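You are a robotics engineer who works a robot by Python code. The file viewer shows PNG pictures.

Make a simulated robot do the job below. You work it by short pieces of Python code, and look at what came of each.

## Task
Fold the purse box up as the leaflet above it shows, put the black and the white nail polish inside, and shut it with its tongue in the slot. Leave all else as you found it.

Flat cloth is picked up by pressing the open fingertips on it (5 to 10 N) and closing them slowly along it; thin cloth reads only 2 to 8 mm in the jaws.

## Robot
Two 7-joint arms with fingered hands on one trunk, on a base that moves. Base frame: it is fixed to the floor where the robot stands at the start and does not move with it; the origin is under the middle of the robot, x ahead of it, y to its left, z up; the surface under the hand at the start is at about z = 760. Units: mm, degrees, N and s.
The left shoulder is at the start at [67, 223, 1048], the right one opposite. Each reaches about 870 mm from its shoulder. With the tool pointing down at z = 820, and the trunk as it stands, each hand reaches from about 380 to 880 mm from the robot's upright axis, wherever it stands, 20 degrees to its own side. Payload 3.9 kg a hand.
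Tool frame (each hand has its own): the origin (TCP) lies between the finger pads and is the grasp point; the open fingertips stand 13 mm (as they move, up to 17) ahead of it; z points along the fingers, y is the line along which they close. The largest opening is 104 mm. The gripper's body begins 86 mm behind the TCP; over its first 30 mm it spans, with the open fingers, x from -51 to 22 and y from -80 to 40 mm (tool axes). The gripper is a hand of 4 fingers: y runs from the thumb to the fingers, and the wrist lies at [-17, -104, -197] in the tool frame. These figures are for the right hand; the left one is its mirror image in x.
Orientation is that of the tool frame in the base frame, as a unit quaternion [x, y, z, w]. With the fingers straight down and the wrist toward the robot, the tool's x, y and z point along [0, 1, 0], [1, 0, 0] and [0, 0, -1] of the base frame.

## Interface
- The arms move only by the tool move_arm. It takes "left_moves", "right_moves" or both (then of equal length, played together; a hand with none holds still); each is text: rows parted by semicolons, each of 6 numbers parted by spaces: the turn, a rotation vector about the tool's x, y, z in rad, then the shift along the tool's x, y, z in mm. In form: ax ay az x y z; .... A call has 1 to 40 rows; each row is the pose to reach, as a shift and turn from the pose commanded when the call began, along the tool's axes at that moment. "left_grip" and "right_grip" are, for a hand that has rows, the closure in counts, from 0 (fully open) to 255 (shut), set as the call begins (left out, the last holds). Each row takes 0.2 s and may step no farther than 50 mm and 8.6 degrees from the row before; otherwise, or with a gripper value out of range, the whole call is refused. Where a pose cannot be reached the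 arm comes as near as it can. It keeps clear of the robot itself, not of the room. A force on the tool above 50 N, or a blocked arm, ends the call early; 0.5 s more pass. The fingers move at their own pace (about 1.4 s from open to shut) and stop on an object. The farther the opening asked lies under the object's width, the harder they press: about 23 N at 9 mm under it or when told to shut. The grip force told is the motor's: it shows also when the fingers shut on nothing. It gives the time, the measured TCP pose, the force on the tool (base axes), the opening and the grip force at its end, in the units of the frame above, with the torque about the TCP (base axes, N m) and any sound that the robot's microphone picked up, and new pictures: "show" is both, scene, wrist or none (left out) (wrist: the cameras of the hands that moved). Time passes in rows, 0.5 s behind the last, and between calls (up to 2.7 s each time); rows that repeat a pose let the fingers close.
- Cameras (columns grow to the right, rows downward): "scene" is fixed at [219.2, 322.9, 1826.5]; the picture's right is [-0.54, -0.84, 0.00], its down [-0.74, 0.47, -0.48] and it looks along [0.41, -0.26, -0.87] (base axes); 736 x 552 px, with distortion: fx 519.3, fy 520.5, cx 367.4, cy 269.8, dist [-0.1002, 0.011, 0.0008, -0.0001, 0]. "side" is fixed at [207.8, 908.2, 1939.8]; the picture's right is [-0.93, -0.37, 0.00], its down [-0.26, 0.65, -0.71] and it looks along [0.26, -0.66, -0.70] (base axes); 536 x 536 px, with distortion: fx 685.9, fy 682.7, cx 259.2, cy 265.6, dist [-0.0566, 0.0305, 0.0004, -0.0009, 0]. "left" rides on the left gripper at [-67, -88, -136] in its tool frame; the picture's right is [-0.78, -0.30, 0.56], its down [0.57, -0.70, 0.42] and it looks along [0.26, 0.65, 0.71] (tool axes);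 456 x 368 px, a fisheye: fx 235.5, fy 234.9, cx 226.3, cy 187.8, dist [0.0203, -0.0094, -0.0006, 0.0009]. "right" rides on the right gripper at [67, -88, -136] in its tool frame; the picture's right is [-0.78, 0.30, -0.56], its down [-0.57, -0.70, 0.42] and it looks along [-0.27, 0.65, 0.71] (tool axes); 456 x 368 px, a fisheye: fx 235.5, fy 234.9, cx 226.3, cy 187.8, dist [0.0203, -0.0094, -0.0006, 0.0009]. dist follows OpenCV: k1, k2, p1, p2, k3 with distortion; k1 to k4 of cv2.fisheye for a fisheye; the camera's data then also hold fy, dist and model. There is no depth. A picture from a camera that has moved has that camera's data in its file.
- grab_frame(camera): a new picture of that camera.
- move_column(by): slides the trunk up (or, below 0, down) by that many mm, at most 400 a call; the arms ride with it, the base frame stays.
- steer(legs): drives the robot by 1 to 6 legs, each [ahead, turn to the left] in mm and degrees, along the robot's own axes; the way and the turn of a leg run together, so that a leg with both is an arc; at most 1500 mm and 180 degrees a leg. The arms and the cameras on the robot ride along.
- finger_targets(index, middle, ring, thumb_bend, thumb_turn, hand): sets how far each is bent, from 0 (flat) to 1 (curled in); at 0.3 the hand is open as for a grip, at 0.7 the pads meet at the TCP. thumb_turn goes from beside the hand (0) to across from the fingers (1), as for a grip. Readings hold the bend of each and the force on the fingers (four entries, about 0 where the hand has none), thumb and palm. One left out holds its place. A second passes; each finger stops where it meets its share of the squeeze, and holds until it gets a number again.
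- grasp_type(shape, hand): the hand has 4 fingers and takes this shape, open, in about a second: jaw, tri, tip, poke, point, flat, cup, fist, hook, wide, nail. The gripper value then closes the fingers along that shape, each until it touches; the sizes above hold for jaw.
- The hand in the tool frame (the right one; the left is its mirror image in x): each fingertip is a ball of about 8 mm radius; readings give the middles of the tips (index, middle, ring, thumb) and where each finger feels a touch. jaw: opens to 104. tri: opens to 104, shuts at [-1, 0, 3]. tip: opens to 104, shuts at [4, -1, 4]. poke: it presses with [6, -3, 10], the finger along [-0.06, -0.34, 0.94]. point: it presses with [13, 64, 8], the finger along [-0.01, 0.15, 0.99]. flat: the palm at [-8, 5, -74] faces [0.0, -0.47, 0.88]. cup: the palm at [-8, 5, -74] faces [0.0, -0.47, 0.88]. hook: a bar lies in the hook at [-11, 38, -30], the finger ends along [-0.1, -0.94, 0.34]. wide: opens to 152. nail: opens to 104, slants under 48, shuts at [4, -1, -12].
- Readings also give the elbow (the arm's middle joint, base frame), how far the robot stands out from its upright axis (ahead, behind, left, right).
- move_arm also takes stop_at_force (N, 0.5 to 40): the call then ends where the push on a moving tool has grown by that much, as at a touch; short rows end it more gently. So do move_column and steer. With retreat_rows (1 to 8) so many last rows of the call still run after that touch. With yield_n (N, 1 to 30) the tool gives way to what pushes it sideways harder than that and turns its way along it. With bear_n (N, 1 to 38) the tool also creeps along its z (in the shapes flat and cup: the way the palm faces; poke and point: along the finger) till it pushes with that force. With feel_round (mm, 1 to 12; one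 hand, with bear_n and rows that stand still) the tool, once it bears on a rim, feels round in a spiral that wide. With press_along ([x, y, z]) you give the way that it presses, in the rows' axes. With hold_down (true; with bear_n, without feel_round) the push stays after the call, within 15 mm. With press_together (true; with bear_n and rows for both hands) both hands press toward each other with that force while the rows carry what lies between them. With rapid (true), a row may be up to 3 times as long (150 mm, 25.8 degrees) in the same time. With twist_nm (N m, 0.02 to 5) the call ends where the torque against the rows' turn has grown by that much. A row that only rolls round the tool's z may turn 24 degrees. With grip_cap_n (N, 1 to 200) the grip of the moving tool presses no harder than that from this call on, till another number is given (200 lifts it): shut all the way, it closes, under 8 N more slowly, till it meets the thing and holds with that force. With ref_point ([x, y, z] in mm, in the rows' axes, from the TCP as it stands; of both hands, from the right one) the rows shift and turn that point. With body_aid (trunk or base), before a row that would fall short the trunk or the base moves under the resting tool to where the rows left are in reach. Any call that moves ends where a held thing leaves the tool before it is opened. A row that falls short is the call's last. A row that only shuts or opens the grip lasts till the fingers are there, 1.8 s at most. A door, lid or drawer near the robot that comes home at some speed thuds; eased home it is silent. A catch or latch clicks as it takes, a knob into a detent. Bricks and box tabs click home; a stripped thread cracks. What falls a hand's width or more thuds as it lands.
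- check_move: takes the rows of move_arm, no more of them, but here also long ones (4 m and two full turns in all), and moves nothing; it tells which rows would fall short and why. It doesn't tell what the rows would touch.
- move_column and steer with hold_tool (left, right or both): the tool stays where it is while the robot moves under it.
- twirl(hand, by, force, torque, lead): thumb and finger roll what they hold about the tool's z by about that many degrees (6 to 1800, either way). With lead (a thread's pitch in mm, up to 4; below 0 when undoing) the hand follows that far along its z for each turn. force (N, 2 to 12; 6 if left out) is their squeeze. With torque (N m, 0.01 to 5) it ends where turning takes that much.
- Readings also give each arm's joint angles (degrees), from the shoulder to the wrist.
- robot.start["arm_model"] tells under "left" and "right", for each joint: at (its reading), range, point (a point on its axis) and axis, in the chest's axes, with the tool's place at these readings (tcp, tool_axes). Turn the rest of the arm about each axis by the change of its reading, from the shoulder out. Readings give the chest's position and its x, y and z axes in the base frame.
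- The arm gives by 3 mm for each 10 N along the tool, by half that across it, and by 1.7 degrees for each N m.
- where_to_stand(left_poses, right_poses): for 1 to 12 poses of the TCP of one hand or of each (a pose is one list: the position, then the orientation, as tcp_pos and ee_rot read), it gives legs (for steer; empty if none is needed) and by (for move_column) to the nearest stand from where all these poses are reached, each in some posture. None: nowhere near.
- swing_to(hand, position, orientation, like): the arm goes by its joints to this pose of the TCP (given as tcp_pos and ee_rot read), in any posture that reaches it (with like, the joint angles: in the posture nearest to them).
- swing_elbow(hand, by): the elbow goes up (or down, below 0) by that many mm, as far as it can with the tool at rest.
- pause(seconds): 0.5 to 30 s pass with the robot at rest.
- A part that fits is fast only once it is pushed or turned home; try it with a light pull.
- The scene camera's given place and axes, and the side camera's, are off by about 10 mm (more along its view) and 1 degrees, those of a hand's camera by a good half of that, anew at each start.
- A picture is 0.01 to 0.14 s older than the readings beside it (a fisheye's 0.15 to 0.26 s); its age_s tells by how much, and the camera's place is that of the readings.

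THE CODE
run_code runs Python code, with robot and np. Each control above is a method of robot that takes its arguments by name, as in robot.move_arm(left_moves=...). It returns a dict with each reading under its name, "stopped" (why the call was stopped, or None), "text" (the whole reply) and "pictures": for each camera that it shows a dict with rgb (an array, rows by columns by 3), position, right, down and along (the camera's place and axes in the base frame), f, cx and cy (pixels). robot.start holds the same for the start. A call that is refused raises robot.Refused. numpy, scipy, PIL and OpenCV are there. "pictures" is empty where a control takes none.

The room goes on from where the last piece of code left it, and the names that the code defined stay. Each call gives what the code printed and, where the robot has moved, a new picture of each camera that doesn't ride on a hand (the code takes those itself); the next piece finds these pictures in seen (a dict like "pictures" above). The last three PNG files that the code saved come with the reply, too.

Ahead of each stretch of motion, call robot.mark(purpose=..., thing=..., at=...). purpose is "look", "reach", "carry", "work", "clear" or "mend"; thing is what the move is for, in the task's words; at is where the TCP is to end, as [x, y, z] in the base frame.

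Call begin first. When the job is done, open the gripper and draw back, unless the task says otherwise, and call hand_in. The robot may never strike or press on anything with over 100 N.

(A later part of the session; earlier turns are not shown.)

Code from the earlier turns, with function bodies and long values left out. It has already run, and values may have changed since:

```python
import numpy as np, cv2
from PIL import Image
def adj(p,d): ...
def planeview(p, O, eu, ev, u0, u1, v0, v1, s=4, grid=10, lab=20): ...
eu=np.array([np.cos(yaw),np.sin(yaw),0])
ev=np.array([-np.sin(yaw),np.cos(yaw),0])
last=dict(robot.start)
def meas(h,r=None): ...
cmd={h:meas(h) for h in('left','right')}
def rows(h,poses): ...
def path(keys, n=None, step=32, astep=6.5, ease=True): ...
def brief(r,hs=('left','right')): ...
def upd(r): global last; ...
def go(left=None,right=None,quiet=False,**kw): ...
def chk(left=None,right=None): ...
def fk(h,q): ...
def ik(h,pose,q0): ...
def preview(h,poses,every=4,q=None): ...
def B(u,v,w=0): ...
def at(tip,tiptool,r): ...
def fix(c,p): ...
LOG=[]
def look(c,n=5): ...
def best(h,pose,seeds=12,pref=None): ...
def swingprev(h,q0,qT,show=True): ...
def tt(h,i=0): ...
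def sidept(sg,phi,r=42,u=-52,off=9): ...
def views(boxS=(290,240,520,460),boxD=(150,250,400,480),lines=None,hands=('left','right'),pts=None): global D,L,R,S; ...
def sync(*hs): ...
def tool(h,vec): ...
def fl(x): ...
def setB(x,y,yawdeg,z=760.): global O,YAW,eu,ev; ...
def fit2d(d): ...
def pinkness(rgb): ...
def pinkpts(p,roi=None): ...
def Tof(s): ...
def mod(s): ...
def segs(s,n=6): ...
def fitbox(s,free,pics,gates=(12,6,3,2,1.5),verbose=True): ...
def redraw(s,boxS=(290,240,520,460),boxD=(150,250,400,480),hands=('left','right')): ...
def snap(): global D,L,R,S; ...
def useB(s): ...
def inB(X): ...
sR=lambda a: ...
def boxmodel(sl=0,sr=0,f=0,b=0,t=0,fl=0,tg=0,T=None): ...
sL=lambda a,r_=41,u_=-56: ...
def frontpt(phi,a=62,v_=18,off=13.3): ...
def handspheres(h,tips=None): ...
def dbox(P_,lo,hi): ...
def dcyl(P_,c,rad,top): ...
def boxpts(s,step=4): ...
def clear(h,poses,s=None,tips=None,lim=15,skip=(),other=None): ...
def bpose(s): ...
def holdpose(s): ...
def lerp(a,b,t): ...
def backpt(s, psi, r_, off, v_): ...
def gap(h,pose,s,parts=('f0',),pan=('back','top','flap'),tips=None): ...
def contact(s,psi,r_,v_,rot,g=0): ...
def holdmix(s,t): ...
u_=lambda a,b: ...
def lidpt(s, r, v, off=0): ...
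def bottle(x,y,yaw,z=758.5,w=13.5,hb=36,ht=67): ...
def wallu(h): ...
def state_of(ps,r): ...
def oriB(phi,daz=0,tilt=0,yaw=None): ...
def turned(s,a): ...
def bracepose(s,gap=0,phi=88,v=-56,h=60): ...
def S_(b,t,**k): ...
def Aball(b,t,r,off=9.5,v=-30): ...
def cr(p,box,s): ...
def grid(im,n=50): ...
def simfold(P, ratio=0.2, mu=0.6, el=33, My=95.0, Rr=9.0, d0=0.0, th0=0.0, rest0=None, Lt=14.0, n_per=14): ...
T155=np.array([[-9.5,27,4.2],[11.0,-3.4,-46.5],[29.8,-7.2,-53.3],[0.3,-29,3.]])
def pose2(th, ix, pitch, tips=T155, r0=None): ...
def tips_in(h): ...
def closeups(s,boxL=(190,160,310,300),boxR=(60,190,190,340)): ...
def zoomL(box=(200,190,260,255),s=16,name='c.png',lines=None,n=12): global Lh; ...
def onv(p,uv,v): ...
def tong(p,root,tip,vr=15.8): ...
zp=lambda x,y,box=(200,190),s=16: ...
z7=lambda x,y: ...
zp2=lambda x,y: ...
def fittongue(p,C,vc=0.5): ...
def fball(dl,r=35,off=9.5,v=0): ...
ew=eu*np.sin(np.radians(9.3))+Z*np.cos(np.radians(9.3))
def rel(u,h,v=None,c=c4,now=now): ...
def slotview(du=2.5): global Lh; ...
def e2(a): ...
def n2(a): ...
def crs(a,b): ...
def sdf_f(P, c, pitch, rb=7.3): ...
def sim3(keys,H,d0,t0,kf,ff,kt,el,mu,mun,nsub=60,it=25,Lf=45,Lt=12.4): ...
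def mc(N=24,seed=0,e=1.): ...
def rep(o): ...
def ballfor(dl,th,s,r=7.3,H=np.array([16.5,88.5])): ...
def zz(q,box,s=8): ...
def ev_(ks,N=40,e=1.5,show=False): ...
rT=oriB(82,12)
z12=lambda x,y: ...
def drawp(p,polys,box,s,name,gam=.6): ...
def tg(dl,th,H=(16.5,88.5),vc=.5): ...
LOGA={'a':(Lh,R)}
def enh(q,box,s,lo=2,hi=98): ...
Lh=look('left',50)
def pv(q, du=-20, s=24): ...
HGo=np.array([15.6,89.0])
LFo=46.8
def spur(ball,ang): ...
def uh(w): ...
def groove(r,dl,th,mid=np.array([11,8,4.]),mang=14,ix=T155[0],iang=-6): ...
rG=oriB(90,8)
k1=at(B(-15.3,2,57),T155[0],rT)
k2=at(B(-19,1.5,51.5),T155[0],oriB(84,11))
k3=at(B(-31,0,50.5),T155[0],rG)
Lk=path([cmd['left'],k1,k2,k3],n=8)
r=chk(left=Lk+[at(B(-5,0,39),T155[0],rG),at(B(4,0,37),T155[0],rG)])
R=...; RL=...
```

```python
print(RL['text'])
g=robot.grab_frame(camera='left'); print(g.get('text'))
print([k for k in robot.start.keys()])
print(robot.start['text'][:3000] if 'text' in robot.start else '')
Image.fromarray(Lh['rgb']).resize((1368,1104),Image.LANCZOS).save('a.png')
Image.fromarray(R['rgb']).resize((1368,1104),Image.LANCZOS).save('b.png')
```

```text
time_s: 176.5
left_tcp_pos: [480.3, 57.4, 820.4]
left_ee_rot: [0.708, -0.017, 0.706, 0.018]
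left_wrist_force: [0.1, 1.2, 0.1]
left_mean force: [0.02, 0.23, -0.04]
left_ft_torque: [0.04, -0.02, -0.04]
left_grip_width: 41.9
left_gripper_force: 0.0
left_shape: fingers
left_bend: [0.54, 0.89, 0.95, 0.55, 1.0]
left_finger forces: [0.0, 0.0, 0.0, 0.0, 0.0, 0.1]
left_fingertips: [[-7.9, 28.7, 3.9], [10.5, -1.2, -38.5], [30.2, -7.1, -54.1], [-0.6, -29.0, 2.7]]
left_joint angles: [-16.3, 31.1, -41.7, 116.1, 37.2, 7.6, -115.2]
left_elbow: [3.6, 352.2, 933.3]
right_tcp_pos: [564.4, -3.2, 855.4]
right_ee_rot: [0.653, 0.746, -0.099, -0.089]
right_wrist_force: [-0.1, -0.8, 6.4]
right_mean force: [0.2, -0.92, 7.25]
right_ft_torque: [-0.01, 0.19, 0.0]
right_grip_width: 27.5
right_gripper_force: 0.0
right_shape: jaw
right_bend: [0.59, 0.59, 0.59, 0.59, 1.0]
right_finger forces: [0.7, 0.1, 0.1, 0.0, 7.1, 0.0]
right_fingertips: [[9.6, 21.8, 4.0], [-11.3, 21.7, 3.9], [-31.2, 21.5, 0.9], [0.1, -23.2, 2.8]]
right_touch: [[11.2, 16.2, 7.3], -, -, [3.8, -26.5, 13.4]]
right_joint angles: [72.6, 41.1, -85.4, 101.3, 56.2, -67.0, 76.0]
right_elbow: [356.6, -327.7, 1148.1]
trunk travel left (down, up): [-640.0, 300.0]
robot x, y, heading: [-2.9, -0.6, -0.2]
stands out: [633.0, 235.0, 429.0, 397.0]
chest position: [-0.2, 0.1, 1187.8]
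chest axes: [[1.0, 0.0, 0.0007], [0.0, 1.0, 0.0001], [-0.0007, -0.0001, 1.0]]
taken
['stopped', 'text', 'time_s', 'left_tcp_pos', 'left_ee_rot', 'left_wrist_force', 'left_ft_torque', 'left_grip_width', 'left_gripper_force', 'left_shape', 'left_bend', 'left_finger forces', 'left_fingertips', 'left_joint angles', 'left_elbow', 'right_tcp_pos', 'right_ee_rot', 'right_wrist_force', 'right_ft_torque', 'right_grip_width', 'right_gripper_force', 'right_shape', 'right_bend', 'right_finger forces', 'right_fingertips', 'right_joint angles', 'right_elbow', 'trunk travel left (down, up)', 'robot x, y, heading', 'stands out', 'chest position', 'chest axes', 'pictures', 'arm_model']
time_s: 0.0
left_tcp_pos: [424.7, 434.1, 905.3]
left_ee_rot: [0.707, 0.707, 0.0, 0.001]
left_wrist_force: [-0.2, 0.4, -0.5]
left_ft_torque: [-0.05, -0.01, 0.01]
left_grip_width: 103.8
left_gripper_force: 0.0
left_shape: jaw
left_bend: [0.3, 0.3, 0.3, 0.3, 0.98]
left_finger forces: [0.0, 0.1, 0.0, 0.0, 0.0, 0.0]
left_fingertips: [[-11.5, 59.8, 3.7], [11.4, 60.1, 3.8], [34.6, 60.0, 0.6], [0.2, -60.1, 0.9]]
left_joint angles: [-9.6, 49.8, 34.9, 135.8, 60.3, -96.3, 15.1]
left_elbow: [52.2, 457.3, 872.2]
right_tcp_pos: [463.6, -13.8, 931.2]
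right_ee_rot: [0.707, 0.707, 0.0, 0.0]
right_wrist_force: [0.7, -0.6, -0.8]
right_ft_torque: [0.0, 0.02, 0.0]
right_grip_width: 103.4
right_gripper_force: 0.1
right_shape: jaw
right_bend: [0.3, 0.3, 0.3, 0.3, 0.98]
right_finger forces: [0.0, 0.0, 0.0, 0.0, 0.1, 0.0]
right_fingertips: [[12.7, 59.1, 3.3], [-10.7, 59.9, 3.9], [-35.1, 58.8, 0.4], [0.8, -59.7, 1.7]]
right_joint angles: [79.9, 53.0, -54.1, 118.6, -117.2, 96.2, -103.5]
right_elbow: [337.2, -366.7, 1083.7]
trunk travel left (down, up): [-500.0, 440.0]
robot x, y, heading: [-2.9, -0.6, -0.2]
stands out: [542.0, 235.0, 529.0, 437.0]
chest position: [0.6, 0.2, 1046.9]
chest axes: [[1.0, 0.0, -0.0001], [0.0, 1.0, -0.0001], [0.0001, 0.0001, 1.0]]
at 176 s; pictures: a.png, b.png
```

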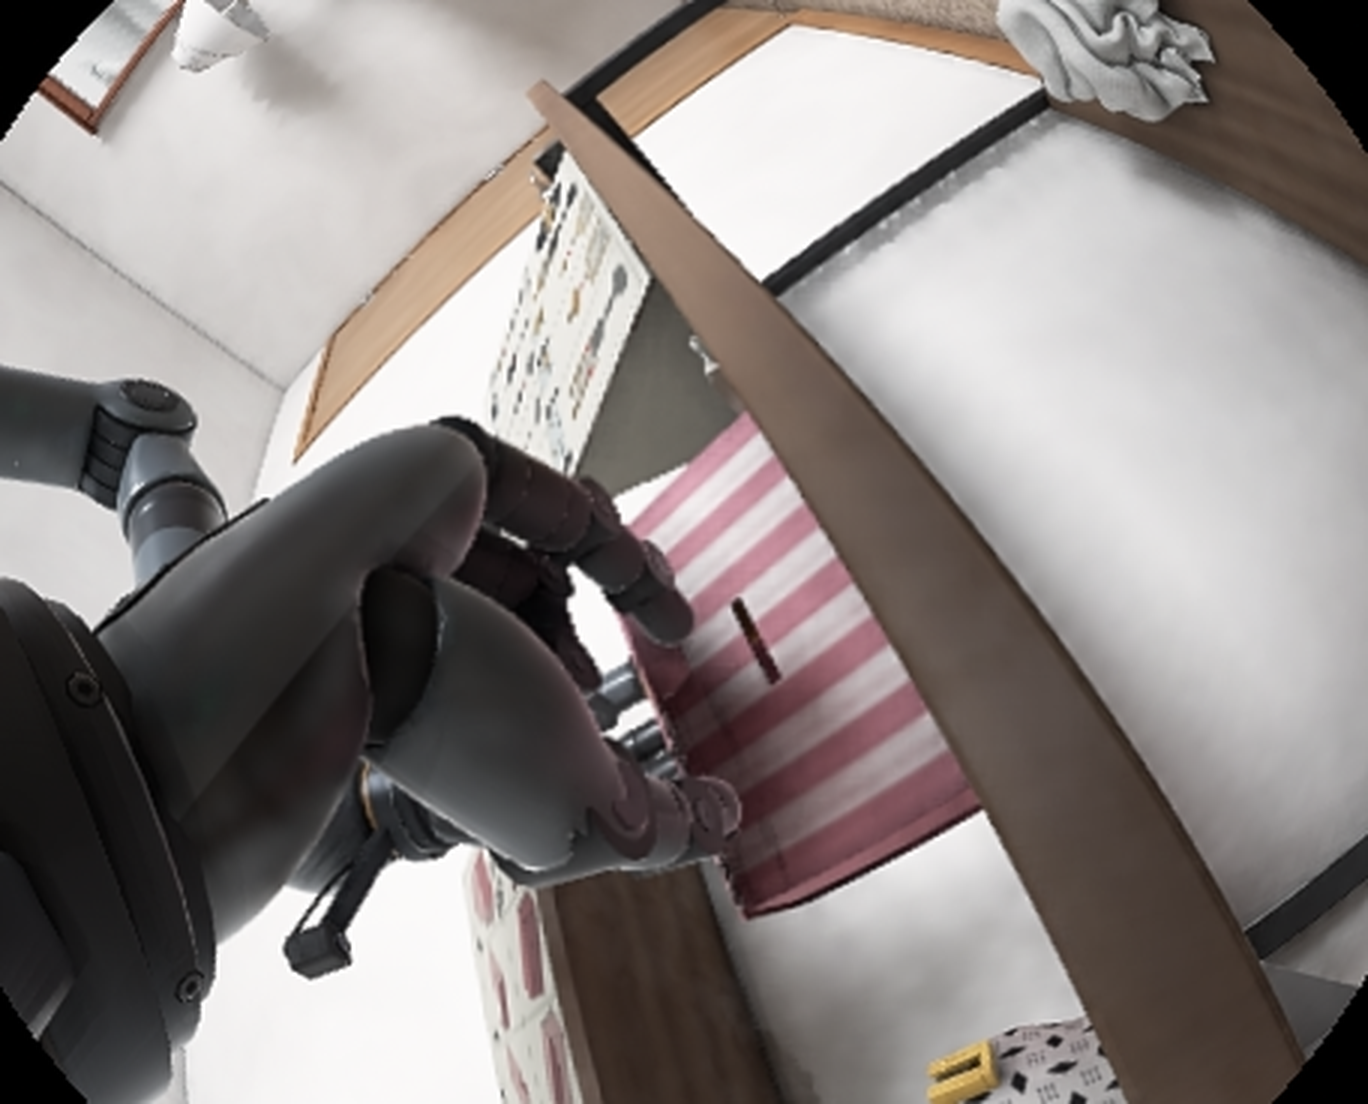

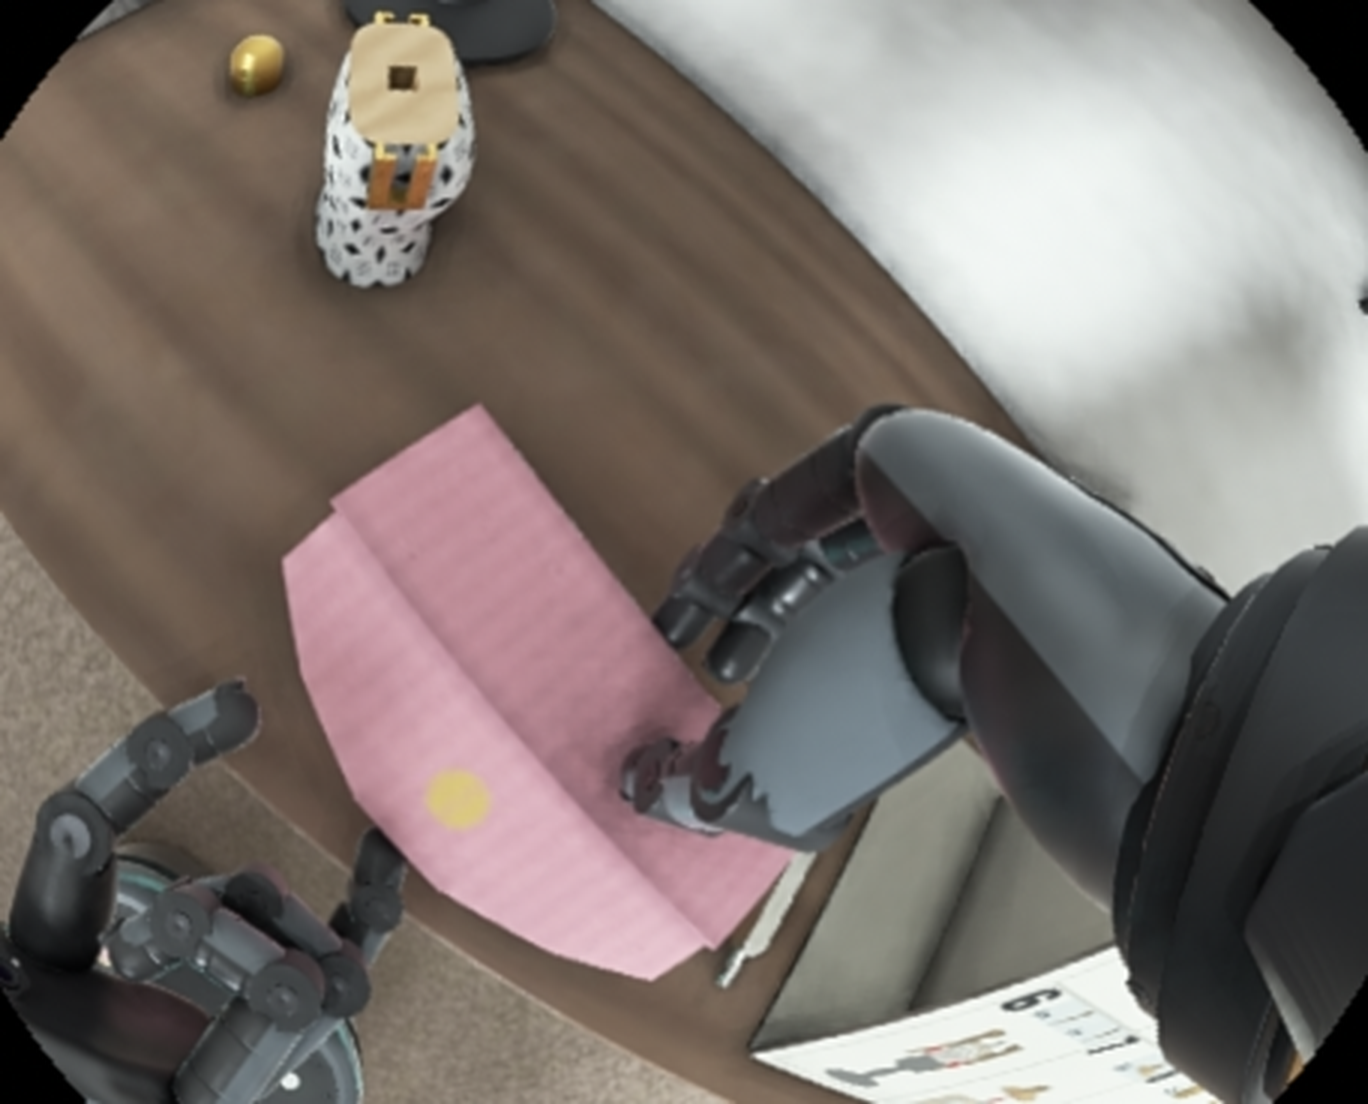

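```python
R=look('right',5); Lh=look('left',5)
Image.fromarray(np.hstack([zz(Lh,(130,120,290,300),4),zz(R,(0,188,180,368),4)])).save('a.png')
r=robot.check_move(left_moves='0 0 0 0 0 0'); print(r['text'])
print([np.round(inB(meas('left')[0]+meas('left')[1].apply(t)),1) for t in last['left_fingertips']])
print([np.round(meas('left')[0]+meas('left')[1].apply(t),1) for t in last['left_fingertips']])
```

```text
every row is in reach
left fingertips at the last pose, as now bent (base frame): [[482.0, 28.0, 811.0], [441.0, 60.0, 831.0], [426.0, 67.0, 850.0], [484.0, 85.0, 820.0]]
[array([-30.1,  -0.8,  51.5]), array([-76.5,  22.4,  70. ]), array([-92.7,  25.9,  89.7]), array([-40. ,  56.1,  58.7])]
[array([482.8,  28.5, 812.5]), array([441.9,  60.5, 831. ]), array([426.7,  67.2, 850.7]), array([484.4,  86.2, 819.7])]
at 176 s; pictures: scene, side, a.png
```

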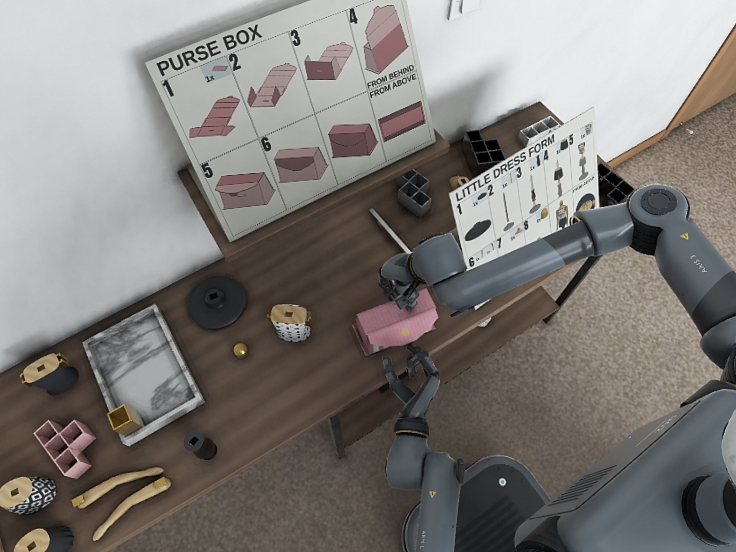

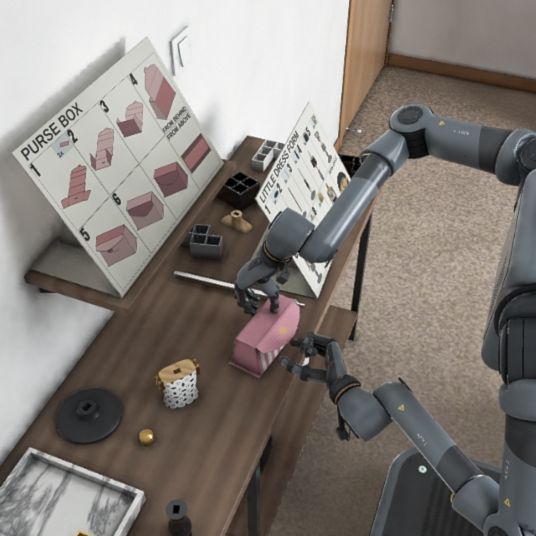

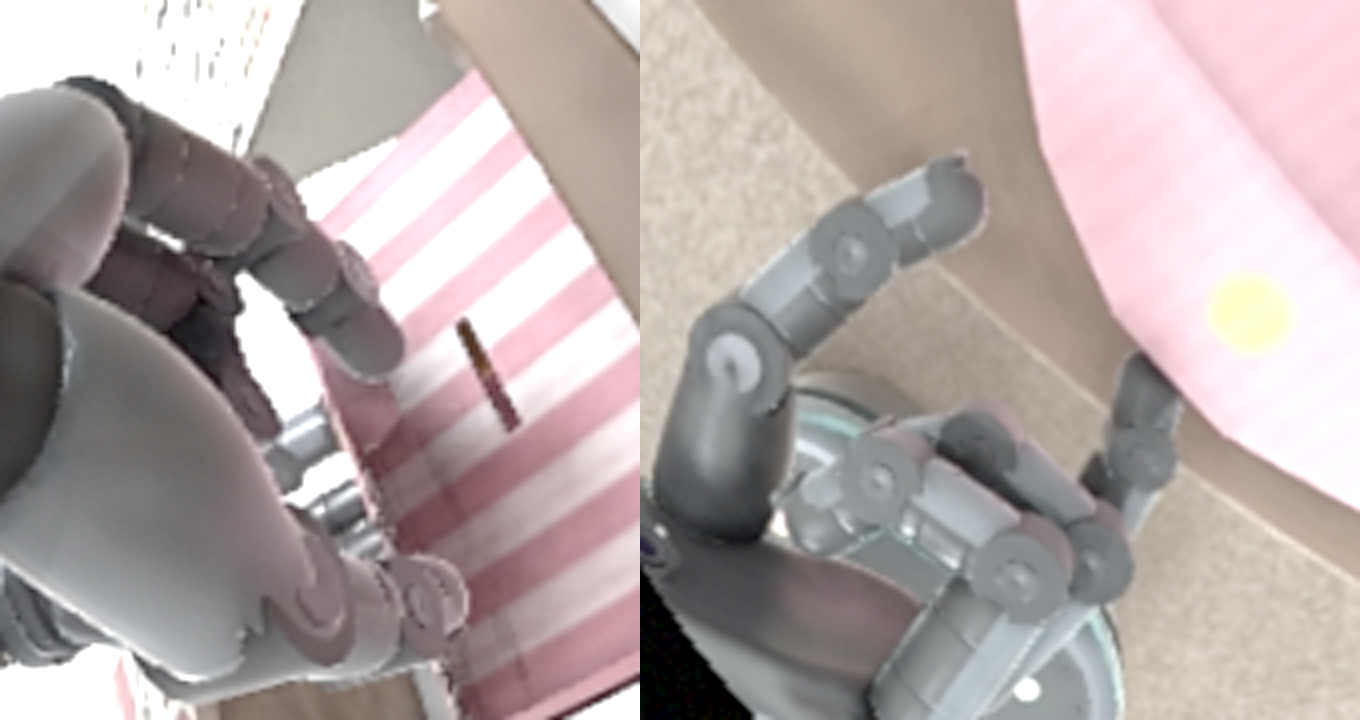

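```python
RL=upd(robot.finger_targets(middle=0.70,hand='left')); print([l for l in RL['text'].split('\n') if ('left_' in l and ('force' in l or 'touch' in l or 'tips' in l or 'bend' in l)) or 'time' in l or 'left' not in l and 'right' not in l]); tips_in('left')
R=look('right',5); Lh=look('left',5)
Image.fromarray(np.hstack([zz(Lh,(130,120,290,300),4),zz(R,(0,188,180,368),4)])).save('a.png')
```

```text
['time_s: 177.7', 'left_wrist_force: [0.5, -1.0, -0.6]', 'left_mean force: [-0.08, 0.03, -0.2]', 'left_gripper_force: 0.0', 'left_bend: [0.54, 0.87, 0.95, 0.55, 1.0]', 'left_finger forces: [0.0, 0.0, 0.1, 0.1, 0.0, 0.0]', 'left_fingertips: [[-7.9, 28.7, 3.9], [11.3, -1.3, -36.1], [30.2, -7.1, -54.1], [-0.6, -29.0, 2.7]]', 'robot x, y, heading: [-2.9, -0.6, -0.2]', 'stands out: [632.0, 235.0, 429.0, 397.0]', 'chest position: [-0.3, 0.1, 1187.8]', 'chest axes: [[1.0, 0.0, 0.0008], [0.0, 1.0, 0.0001], [-0.0008, -0.0001, 1.0]]']
left [array([-30.2,  -0.8,  51.5]), array([-74.1,  22.9,  70.9]), array([-92.7,  26. ,  89.8]), array([-39.9,  56.1,  58.8])] []
at 178 s; pictures: scene, side, a.png
```

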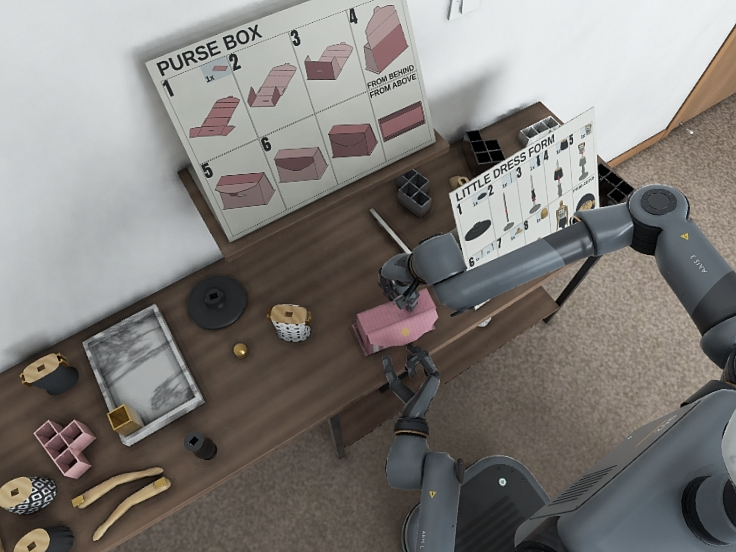

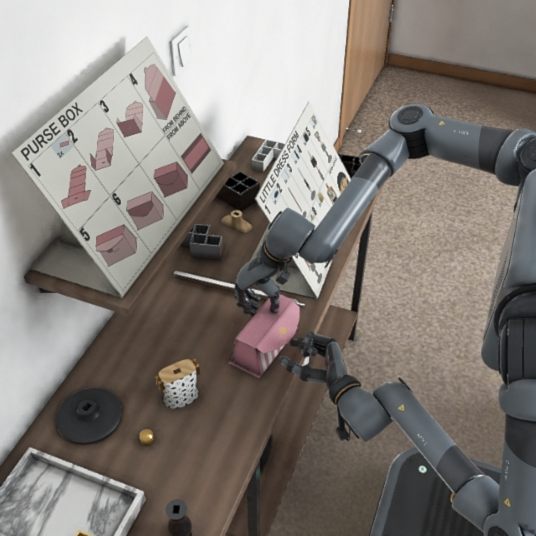

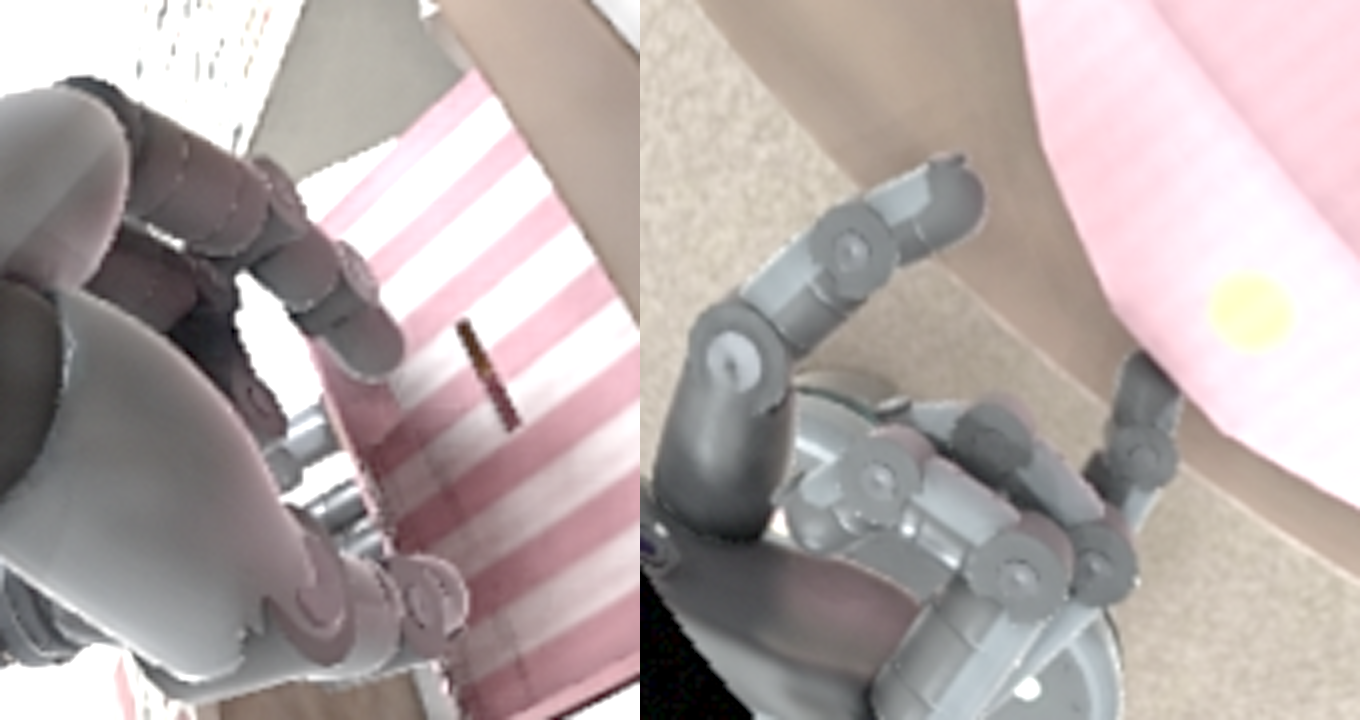

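```python
IX=np.array([-8.3,28.5,3.9])
k4=at(B(-39,0,60),IX,rG)
Lk=path([cmd['left'],at(B(-35.5,0,53.5),IX,rG),k4],n=4)
RL=go(Lk,grip_cap_n=200); tips_in('left')
RL=upd(robot.finger_targets(middle=0.70,hand='left')); print([l for l in RL['text'].split('\n') if ('left_' in l and ('force' in l or 'touch' in l or 'tips' in l or 'bend' in l)) or 'time' in l]); tips_in('left')
R=look('right',5); Lh=look('left',5)
Image.fromarray(np.hstack([zz(Lh,(130,120,290,300),4),zz(R,(0,188,180,368),4)])).save('a.png')
```

```text
t 179.0 stopped: None
left p [471.6  59.8 829.3] dp [-0.44  0.01  0.  ] dang 0.6 F [-0.3, -0.6, 0.4] ff [0.1, 0.1, 0.0, 0.1, 0.0, 0.0] w 41.9 J [-18.4, 31.5, -41.0, 118.7, 36.4, 6.6, -115.1]
{'right_touch': [[10.7, 15.8, 7.4], None, None, [3.7, -27.2, 12.6]], "left joints allow a turn about the tool's z of": [80.0, -270.0]}
left [array([-39.1,  -0.2,  60.5]), array([-70.1,  28.8,  78.5]), array([-101.8,   26.6,   98.6]), array([-48.9,  56.7,  67.6])] []
['time_s: 180.3', 'left_wrist_force: [0.9, -0.2, -0.4]', 'left_mean force: [0.07, 0.16, 0.03]', 'left_gripper_force: 0.0', 'left_bend: [0.54, 0.75, 0.95, 0.6, 1.0]', 'left_finger forces: [0.0, 0.1, 0.0, 0.1, 0.0, 0.0]', 'left_fingertips: [[-7.9, 28.7, 3.9], [11.2, 0.2, -6.0], [30.2, -7.1, -54.1], [-0.6, -29.0, 2.7]]']
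left [array([-39.1,  -0.3,  60.5]), array([-53.1,  26.4,  79.5]), array([-101.7,   26.5,   98.6]), array([-48.9,  56.6,  67.6])] []
at 180 s; pictures: scene, side, a.png
```

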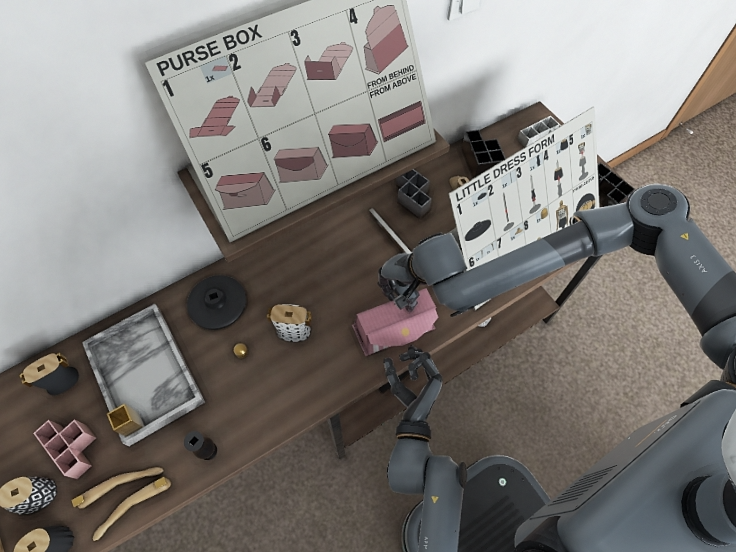

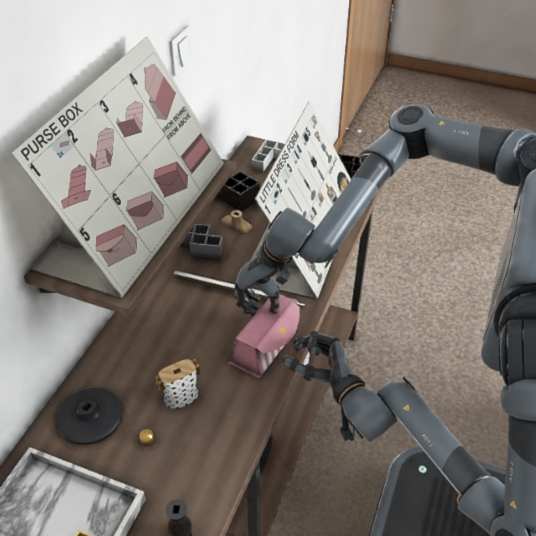

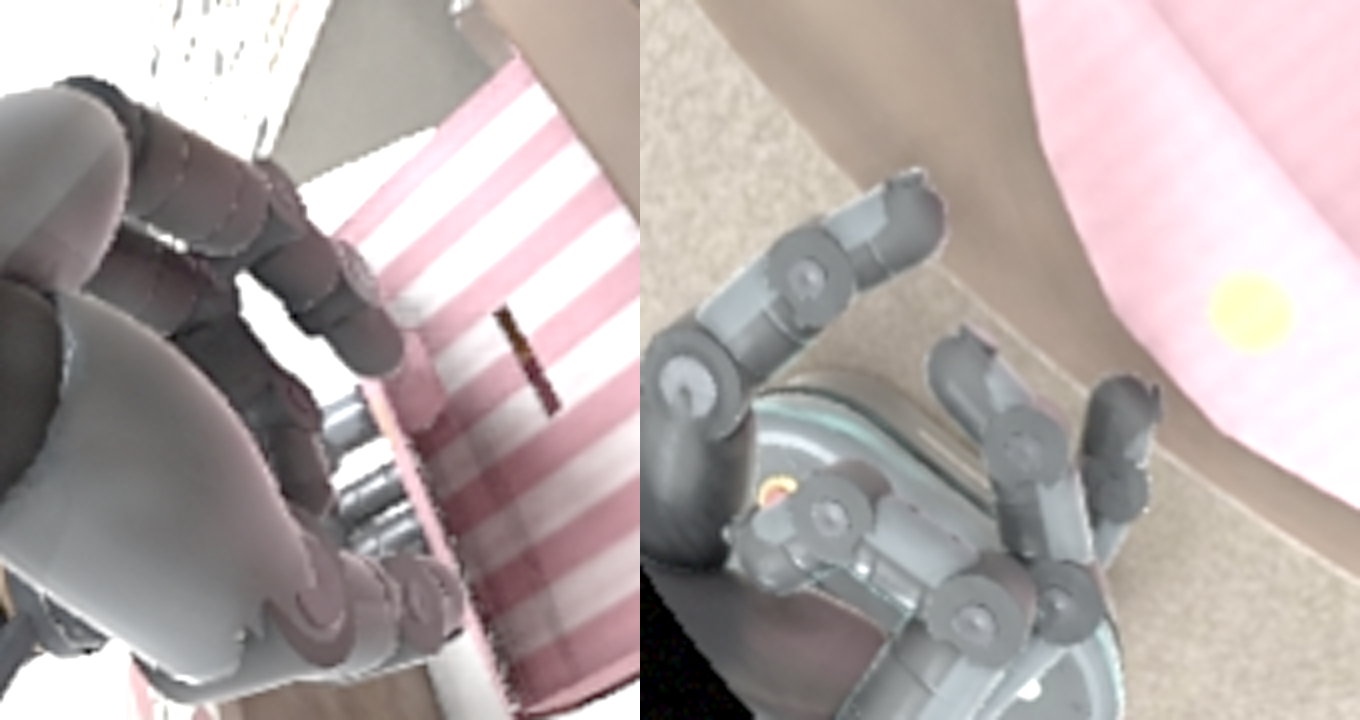

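```python
k5=at(B(-33,-1,59),IX,rG)
Lk=path([cmd['left'],k5],n=4)
RL=go(Lk); tips_in('left'); print(last['left_fingertips'],last['left_bend'])
R=look('right',9); Lh=look('left',9)
Image.fromarray(np.hstack([zz(Lh,(130,120,290,300),4),zz(R,(0,188,180,368),4)])).save('a.png')
```

```text
t 181.3 stopped: None
left p [476.6  57.7 828.4] dp [-1.13  0.08  0.1 ] dang 0.6 F [-0.3, 0.1, -0.7] ff [0.0, 0.0, 0.0, 0.0, 0.0, 0.0] w 42.2 J [-17.4, 31.0, -41.0, 117.8, 36.5, 6.5, -114.9]
{'right_touch': [[11.0, 16.7, 7.2], None, None, [3.6, -26.6, 13.4]], "left joints allow a turn about the tool's z of": [80.0, -270.0]}
left [array([-33.8,  -1.3,  59.6]), array([-37. ,  19.6,  78.3]), array([-96.4,  25.6,  97.7]), array([-43.6,  55.6,  66.7])] []
[[-7.9, 28.7, 3.9], [10.9, 7.6, 3.8], [30.2, -7.1, -54.1], [-0.6, -29.0, 2.7]] [0.54, 0.7, 0.95, 0.59, 1.0]
at 181 s; pictures: scene, side, a.png
```

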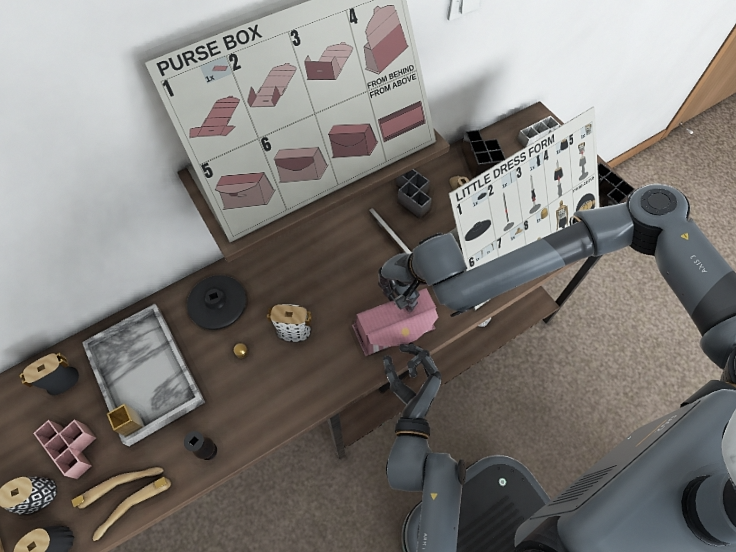

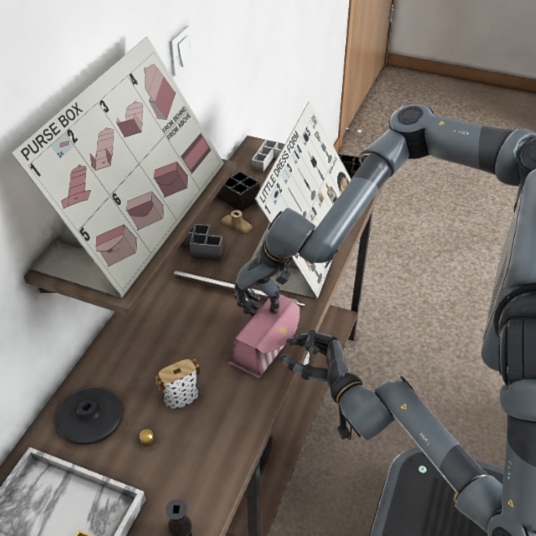

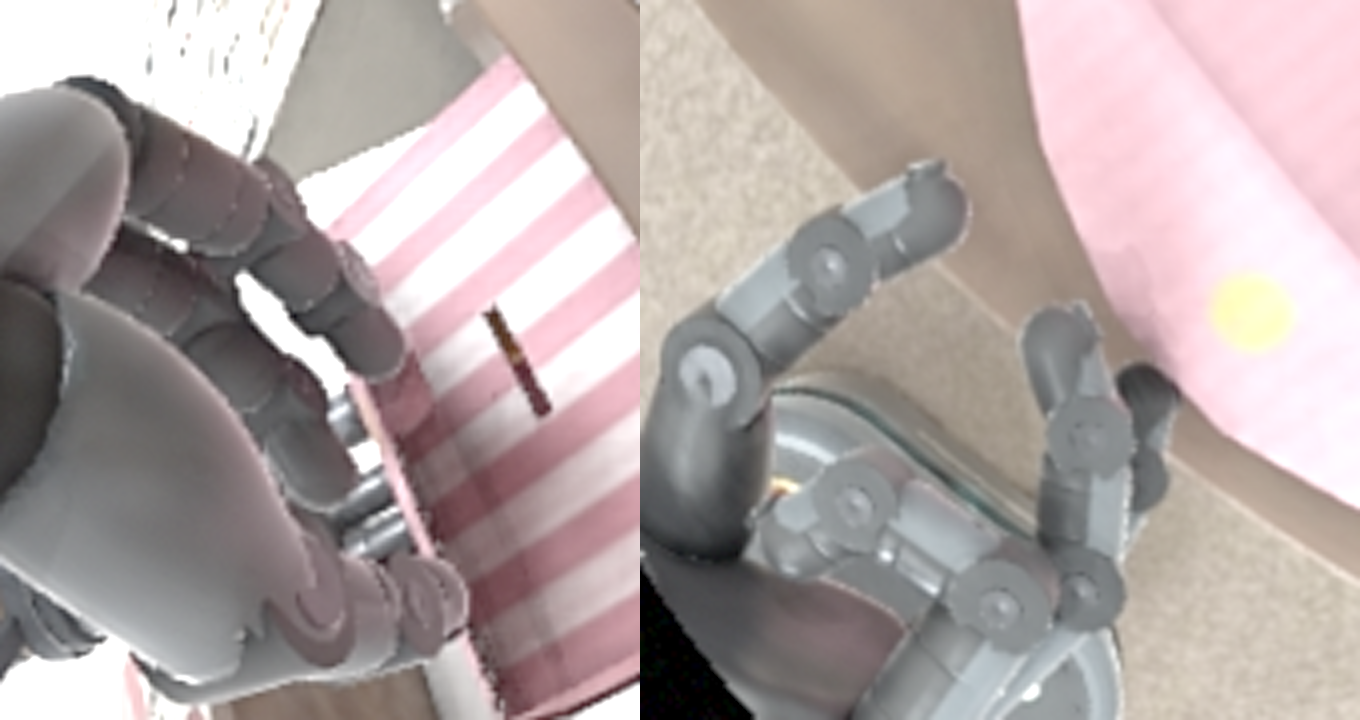

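```python
MI=np.array([10.9,7.6,3.8]); IX=np.array([-8.0,28.7,3.9])
for phi,daz in[(90,8),(90,6),(92,6),(94,4),(88,8)]:
    c,d=groove(oriB(phi,daz),66,102,mid=MI,ix=IX); print(phi,daz,np.round(c,1),{k:round(float(v),1) for k,v in d.items()})
for dl,th in[(26,104),(30,106),(35,106),(40,105),(46,104),(52,103),(58,102),(62,102),(65,102),(68,102),(71,100)]:
    c,d=groove(rG,dl,th,mid=MI,ix=IX); print(dl,th,np.round(c,1),{k:round(float(v),1) for k,v in d.items()})
```

```text
90 8 [-5.2 40.1] {'s_nail': 7.5, 's_ball': -0.4, 'r_mid': 37.8, 'wall_i': 4.8, 'wall_tip': 1.1, 'tip_h': 43.6, 'ballgap': 0.0, 'vmid': 20.9}
90 6 [-5.9 40.2] {'s_nail': 6.8, 's_ball': -1.2, 'r_mid': 37.6, 'wall_i': 5.6, 'wall_tip': 1.1, 'tip_h': 43.6, 'ballgap': 0.0, 'vmid': 21.0}
92 6 [-5.4 40. ] {'s_nail': 7.1, 's_ball': -0.6, 'r_mid': 37.6, 'wall_i': 4.9, 'wall_tip': 1.1, 'tip_h': 43.6, 'ballgap': 0.2, 'vmid': 20.9}
94 4 [-5.7 39.7] {'s_nail': 6.6, 's_ball': -0.9, 'r_mid': 37.5, 'wall_i': 5.1, 'wall_tip': 1.1, 'tip_h': 43.6, 'ballgap': 0.4, 'vmid': 20.9}
88 8 [-5.8 40.2] {'s_nail': 7.2, 's_ball': -1.0, 'r_mid': 38.0, 'wall_i': 5.5, 'wall_tip': 1.1, 'tip_h': 43.6, 'ballgap': 0.0, 'vmid': 21.0}
26 104 [-28.6  55.7] {'s_nail': 10.8, 's_ball': 8.4, 'r_mid': 43.2, 'wall_i': 30.8, 'wall_tip': 30.9, 'tip_h': 58.8, 'ballgap': 3.5, 'vmid': 20.9}
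30 106 [-26.2  53.6] {'s_nail': 10.8, 's_ball': 7.4, 'r_mid': 42.1, 'wall_i': 28.0, 'wall_tip': 28.1, 'tip_h': 56.8, 'ballgap': 3.2, 'vmid': 20.9}
35 106 [-23.6  51. ] {'s_nail': 10.6, 's_ball': 6.4, 'r_mid': 41.2, 'wall_i': 25.0, 'wall_tip': 24.7, 'tip_h': 54.2, 'ballgap': 2.8, 'vmid': 20.9}
40 105 [-20.9  48.5] {'s_nail': 10.3, 's_ball': 5.4, 'r_mid': 40.6, 'wall_i': 21.9, 'wall_tip': 21.3, 'tip_h': 51.7, 'ballgap': 2.5, 'vmid': 20.9}
46 104 [-17.5  45.9] {'s_nail': 9.8, 's_ball': 4.2, 'r_mid': 39.9, 'wall_i': 18.1, 'wall_tip': 16.9, 'tip_h': 49.0, 'ballgap': 2.0, 'vmid': 20.9}
52 103 [-13.9  43.7] {'s_nail': 9.2, 's_ball': 2.9, 'r_mid': 39.2, 'wall_i': 14.1, 'wall_tip': 12.3, 'tip_h': 46.8, 'ballgap': 1.5, 'vmid': 20.9}
58 102 [-10.2  41.9] {'s_nail': 8.6, 's_ball': 1.6, 'r_mid': 38.6, 'wall_i': 10.1, 'wall_tip': 7.6, 'tip_h': 45.0, 'ballgap': 0.9, 'vmid': 20.9}
62 102 [-7.7 40.9] {'s_nail': 8.1, 's_ball': 0.6, 'r_mid': 38.1, 'wall_i': 7.4, 'wall_tip': 4.4, 'tip_h': 44.2, 'ballgap': 0.4, 'vmid': 20.9}
65 102 [-5.8 40.4] {'s_nail': 7.7, 's_ball': -0.2, 'r_mid': 37.8, 'wall_i': 5.4, 'wall_tip': 1.9, 'tip_h': 43.8, 'ballgap': 0.0, 'vmid': 20.9}
68 102 [-4.  39.5] {'s_nail': 7.2, 's_ball': -1.0, 'r_mid': 37.9, 'wall_i': 3.5, 'wall_tip': -0.5, 'tip_h': 43.4, 'ballgap': 0.0, 'vmid': 20.9}
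71 100 [-2.2 38.7] {'s_nail': 6.7, 's_ball': -1.6, 'r_mid': 38.0, 'wall_i': 1.5, 'wall_tip': -2.9, 'tip_h': 42.8, 'ballgap': 0.0, 'vmid': 20.9}
at 181 s; pictures: none, as the robot has not moved
```

```python
rG=oriB(91,8)
pts=[(-30.5,-3.5,57.5),(-26.2,-5,54),(-21,-6,49),(-17.3,-6,46),(-13.7,-6,43.6),(-10.2,-6,41.6)]
ks=[at(B(*p),IX,rG) for p in pts]
robot.mark(purpose='work',thing='tongue of the purse box into its slot',at=list(map(float,at(B(3,-6,37.5),IX,rG)[0])))
Lk=path([cmd['left']]+ks,n=12)
RL=go(Lk); tips_in('left'); print(last['left_fingertips'],last['right_wrist_force'],last['right_finger forces'])
R=look('right',9); zoomL((170,160,270,280),9,'a.png',n=40)
Image.fromarray(zz(R,(60,130,300,340),5)).save('b.png')
def wallview(name='c.png',du=3.2,s=20):
    im=planeview(Lh,B(du,0,0),ew,ev,28,62,-20,36,s=s,grid=5,lab=5); Image.fromarray(np.clip((im/255.)**0.75*340,0,255).astype(np.uint8)).save(name); print('cam',np.round(inB(np.array(Lh['position'])),1))
wallview()
```

```text
t 184.2 stopped: None
left p [497.9  47.4 810.9] dp [-1.04 -0.98  0.37] dang 0.3 F [-0.8, 1.1, 0.7] ff [0.0, 1.5, 0.1, 0.0, 0.0, 0.0] w 42.2 J [-11.2, 30.5, -43.8, 110.8, 38.9, 10.6, -115.3]
{'left_touch': [None, [7.0, 6.2, 10.6], None, None], 'right_touch': [[10.5, 16.4, 6.9], None, None, [4.3, -26.3, 13.2]], "left joints allow a turn about the tool's z of": [60.0, -270.0]}
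left [array([-11. ,  -7.2,  42.2]), array([-15.5,  11.6,  61.1]), array([-74.2,  20.2,  79. ]), array([-20.4,  49.8,  49.2])] [None, array([-7.8, 16. , 57.1]), None, None]
[[-7.9, 28.7, 3.9], [11.1, 9.5, 2.4], [30.2, -7.1, -54.1], [-0.6, -29.0, 2.7]] [0.0, -1.3, 7.4] [0.8, 0.0, 0.1, 0.0, 6.3, 0.1]
cam [-168.1   90.1  -24.8]
at 184 s; pictures: scene, side, a.png, b.png, c.png
```

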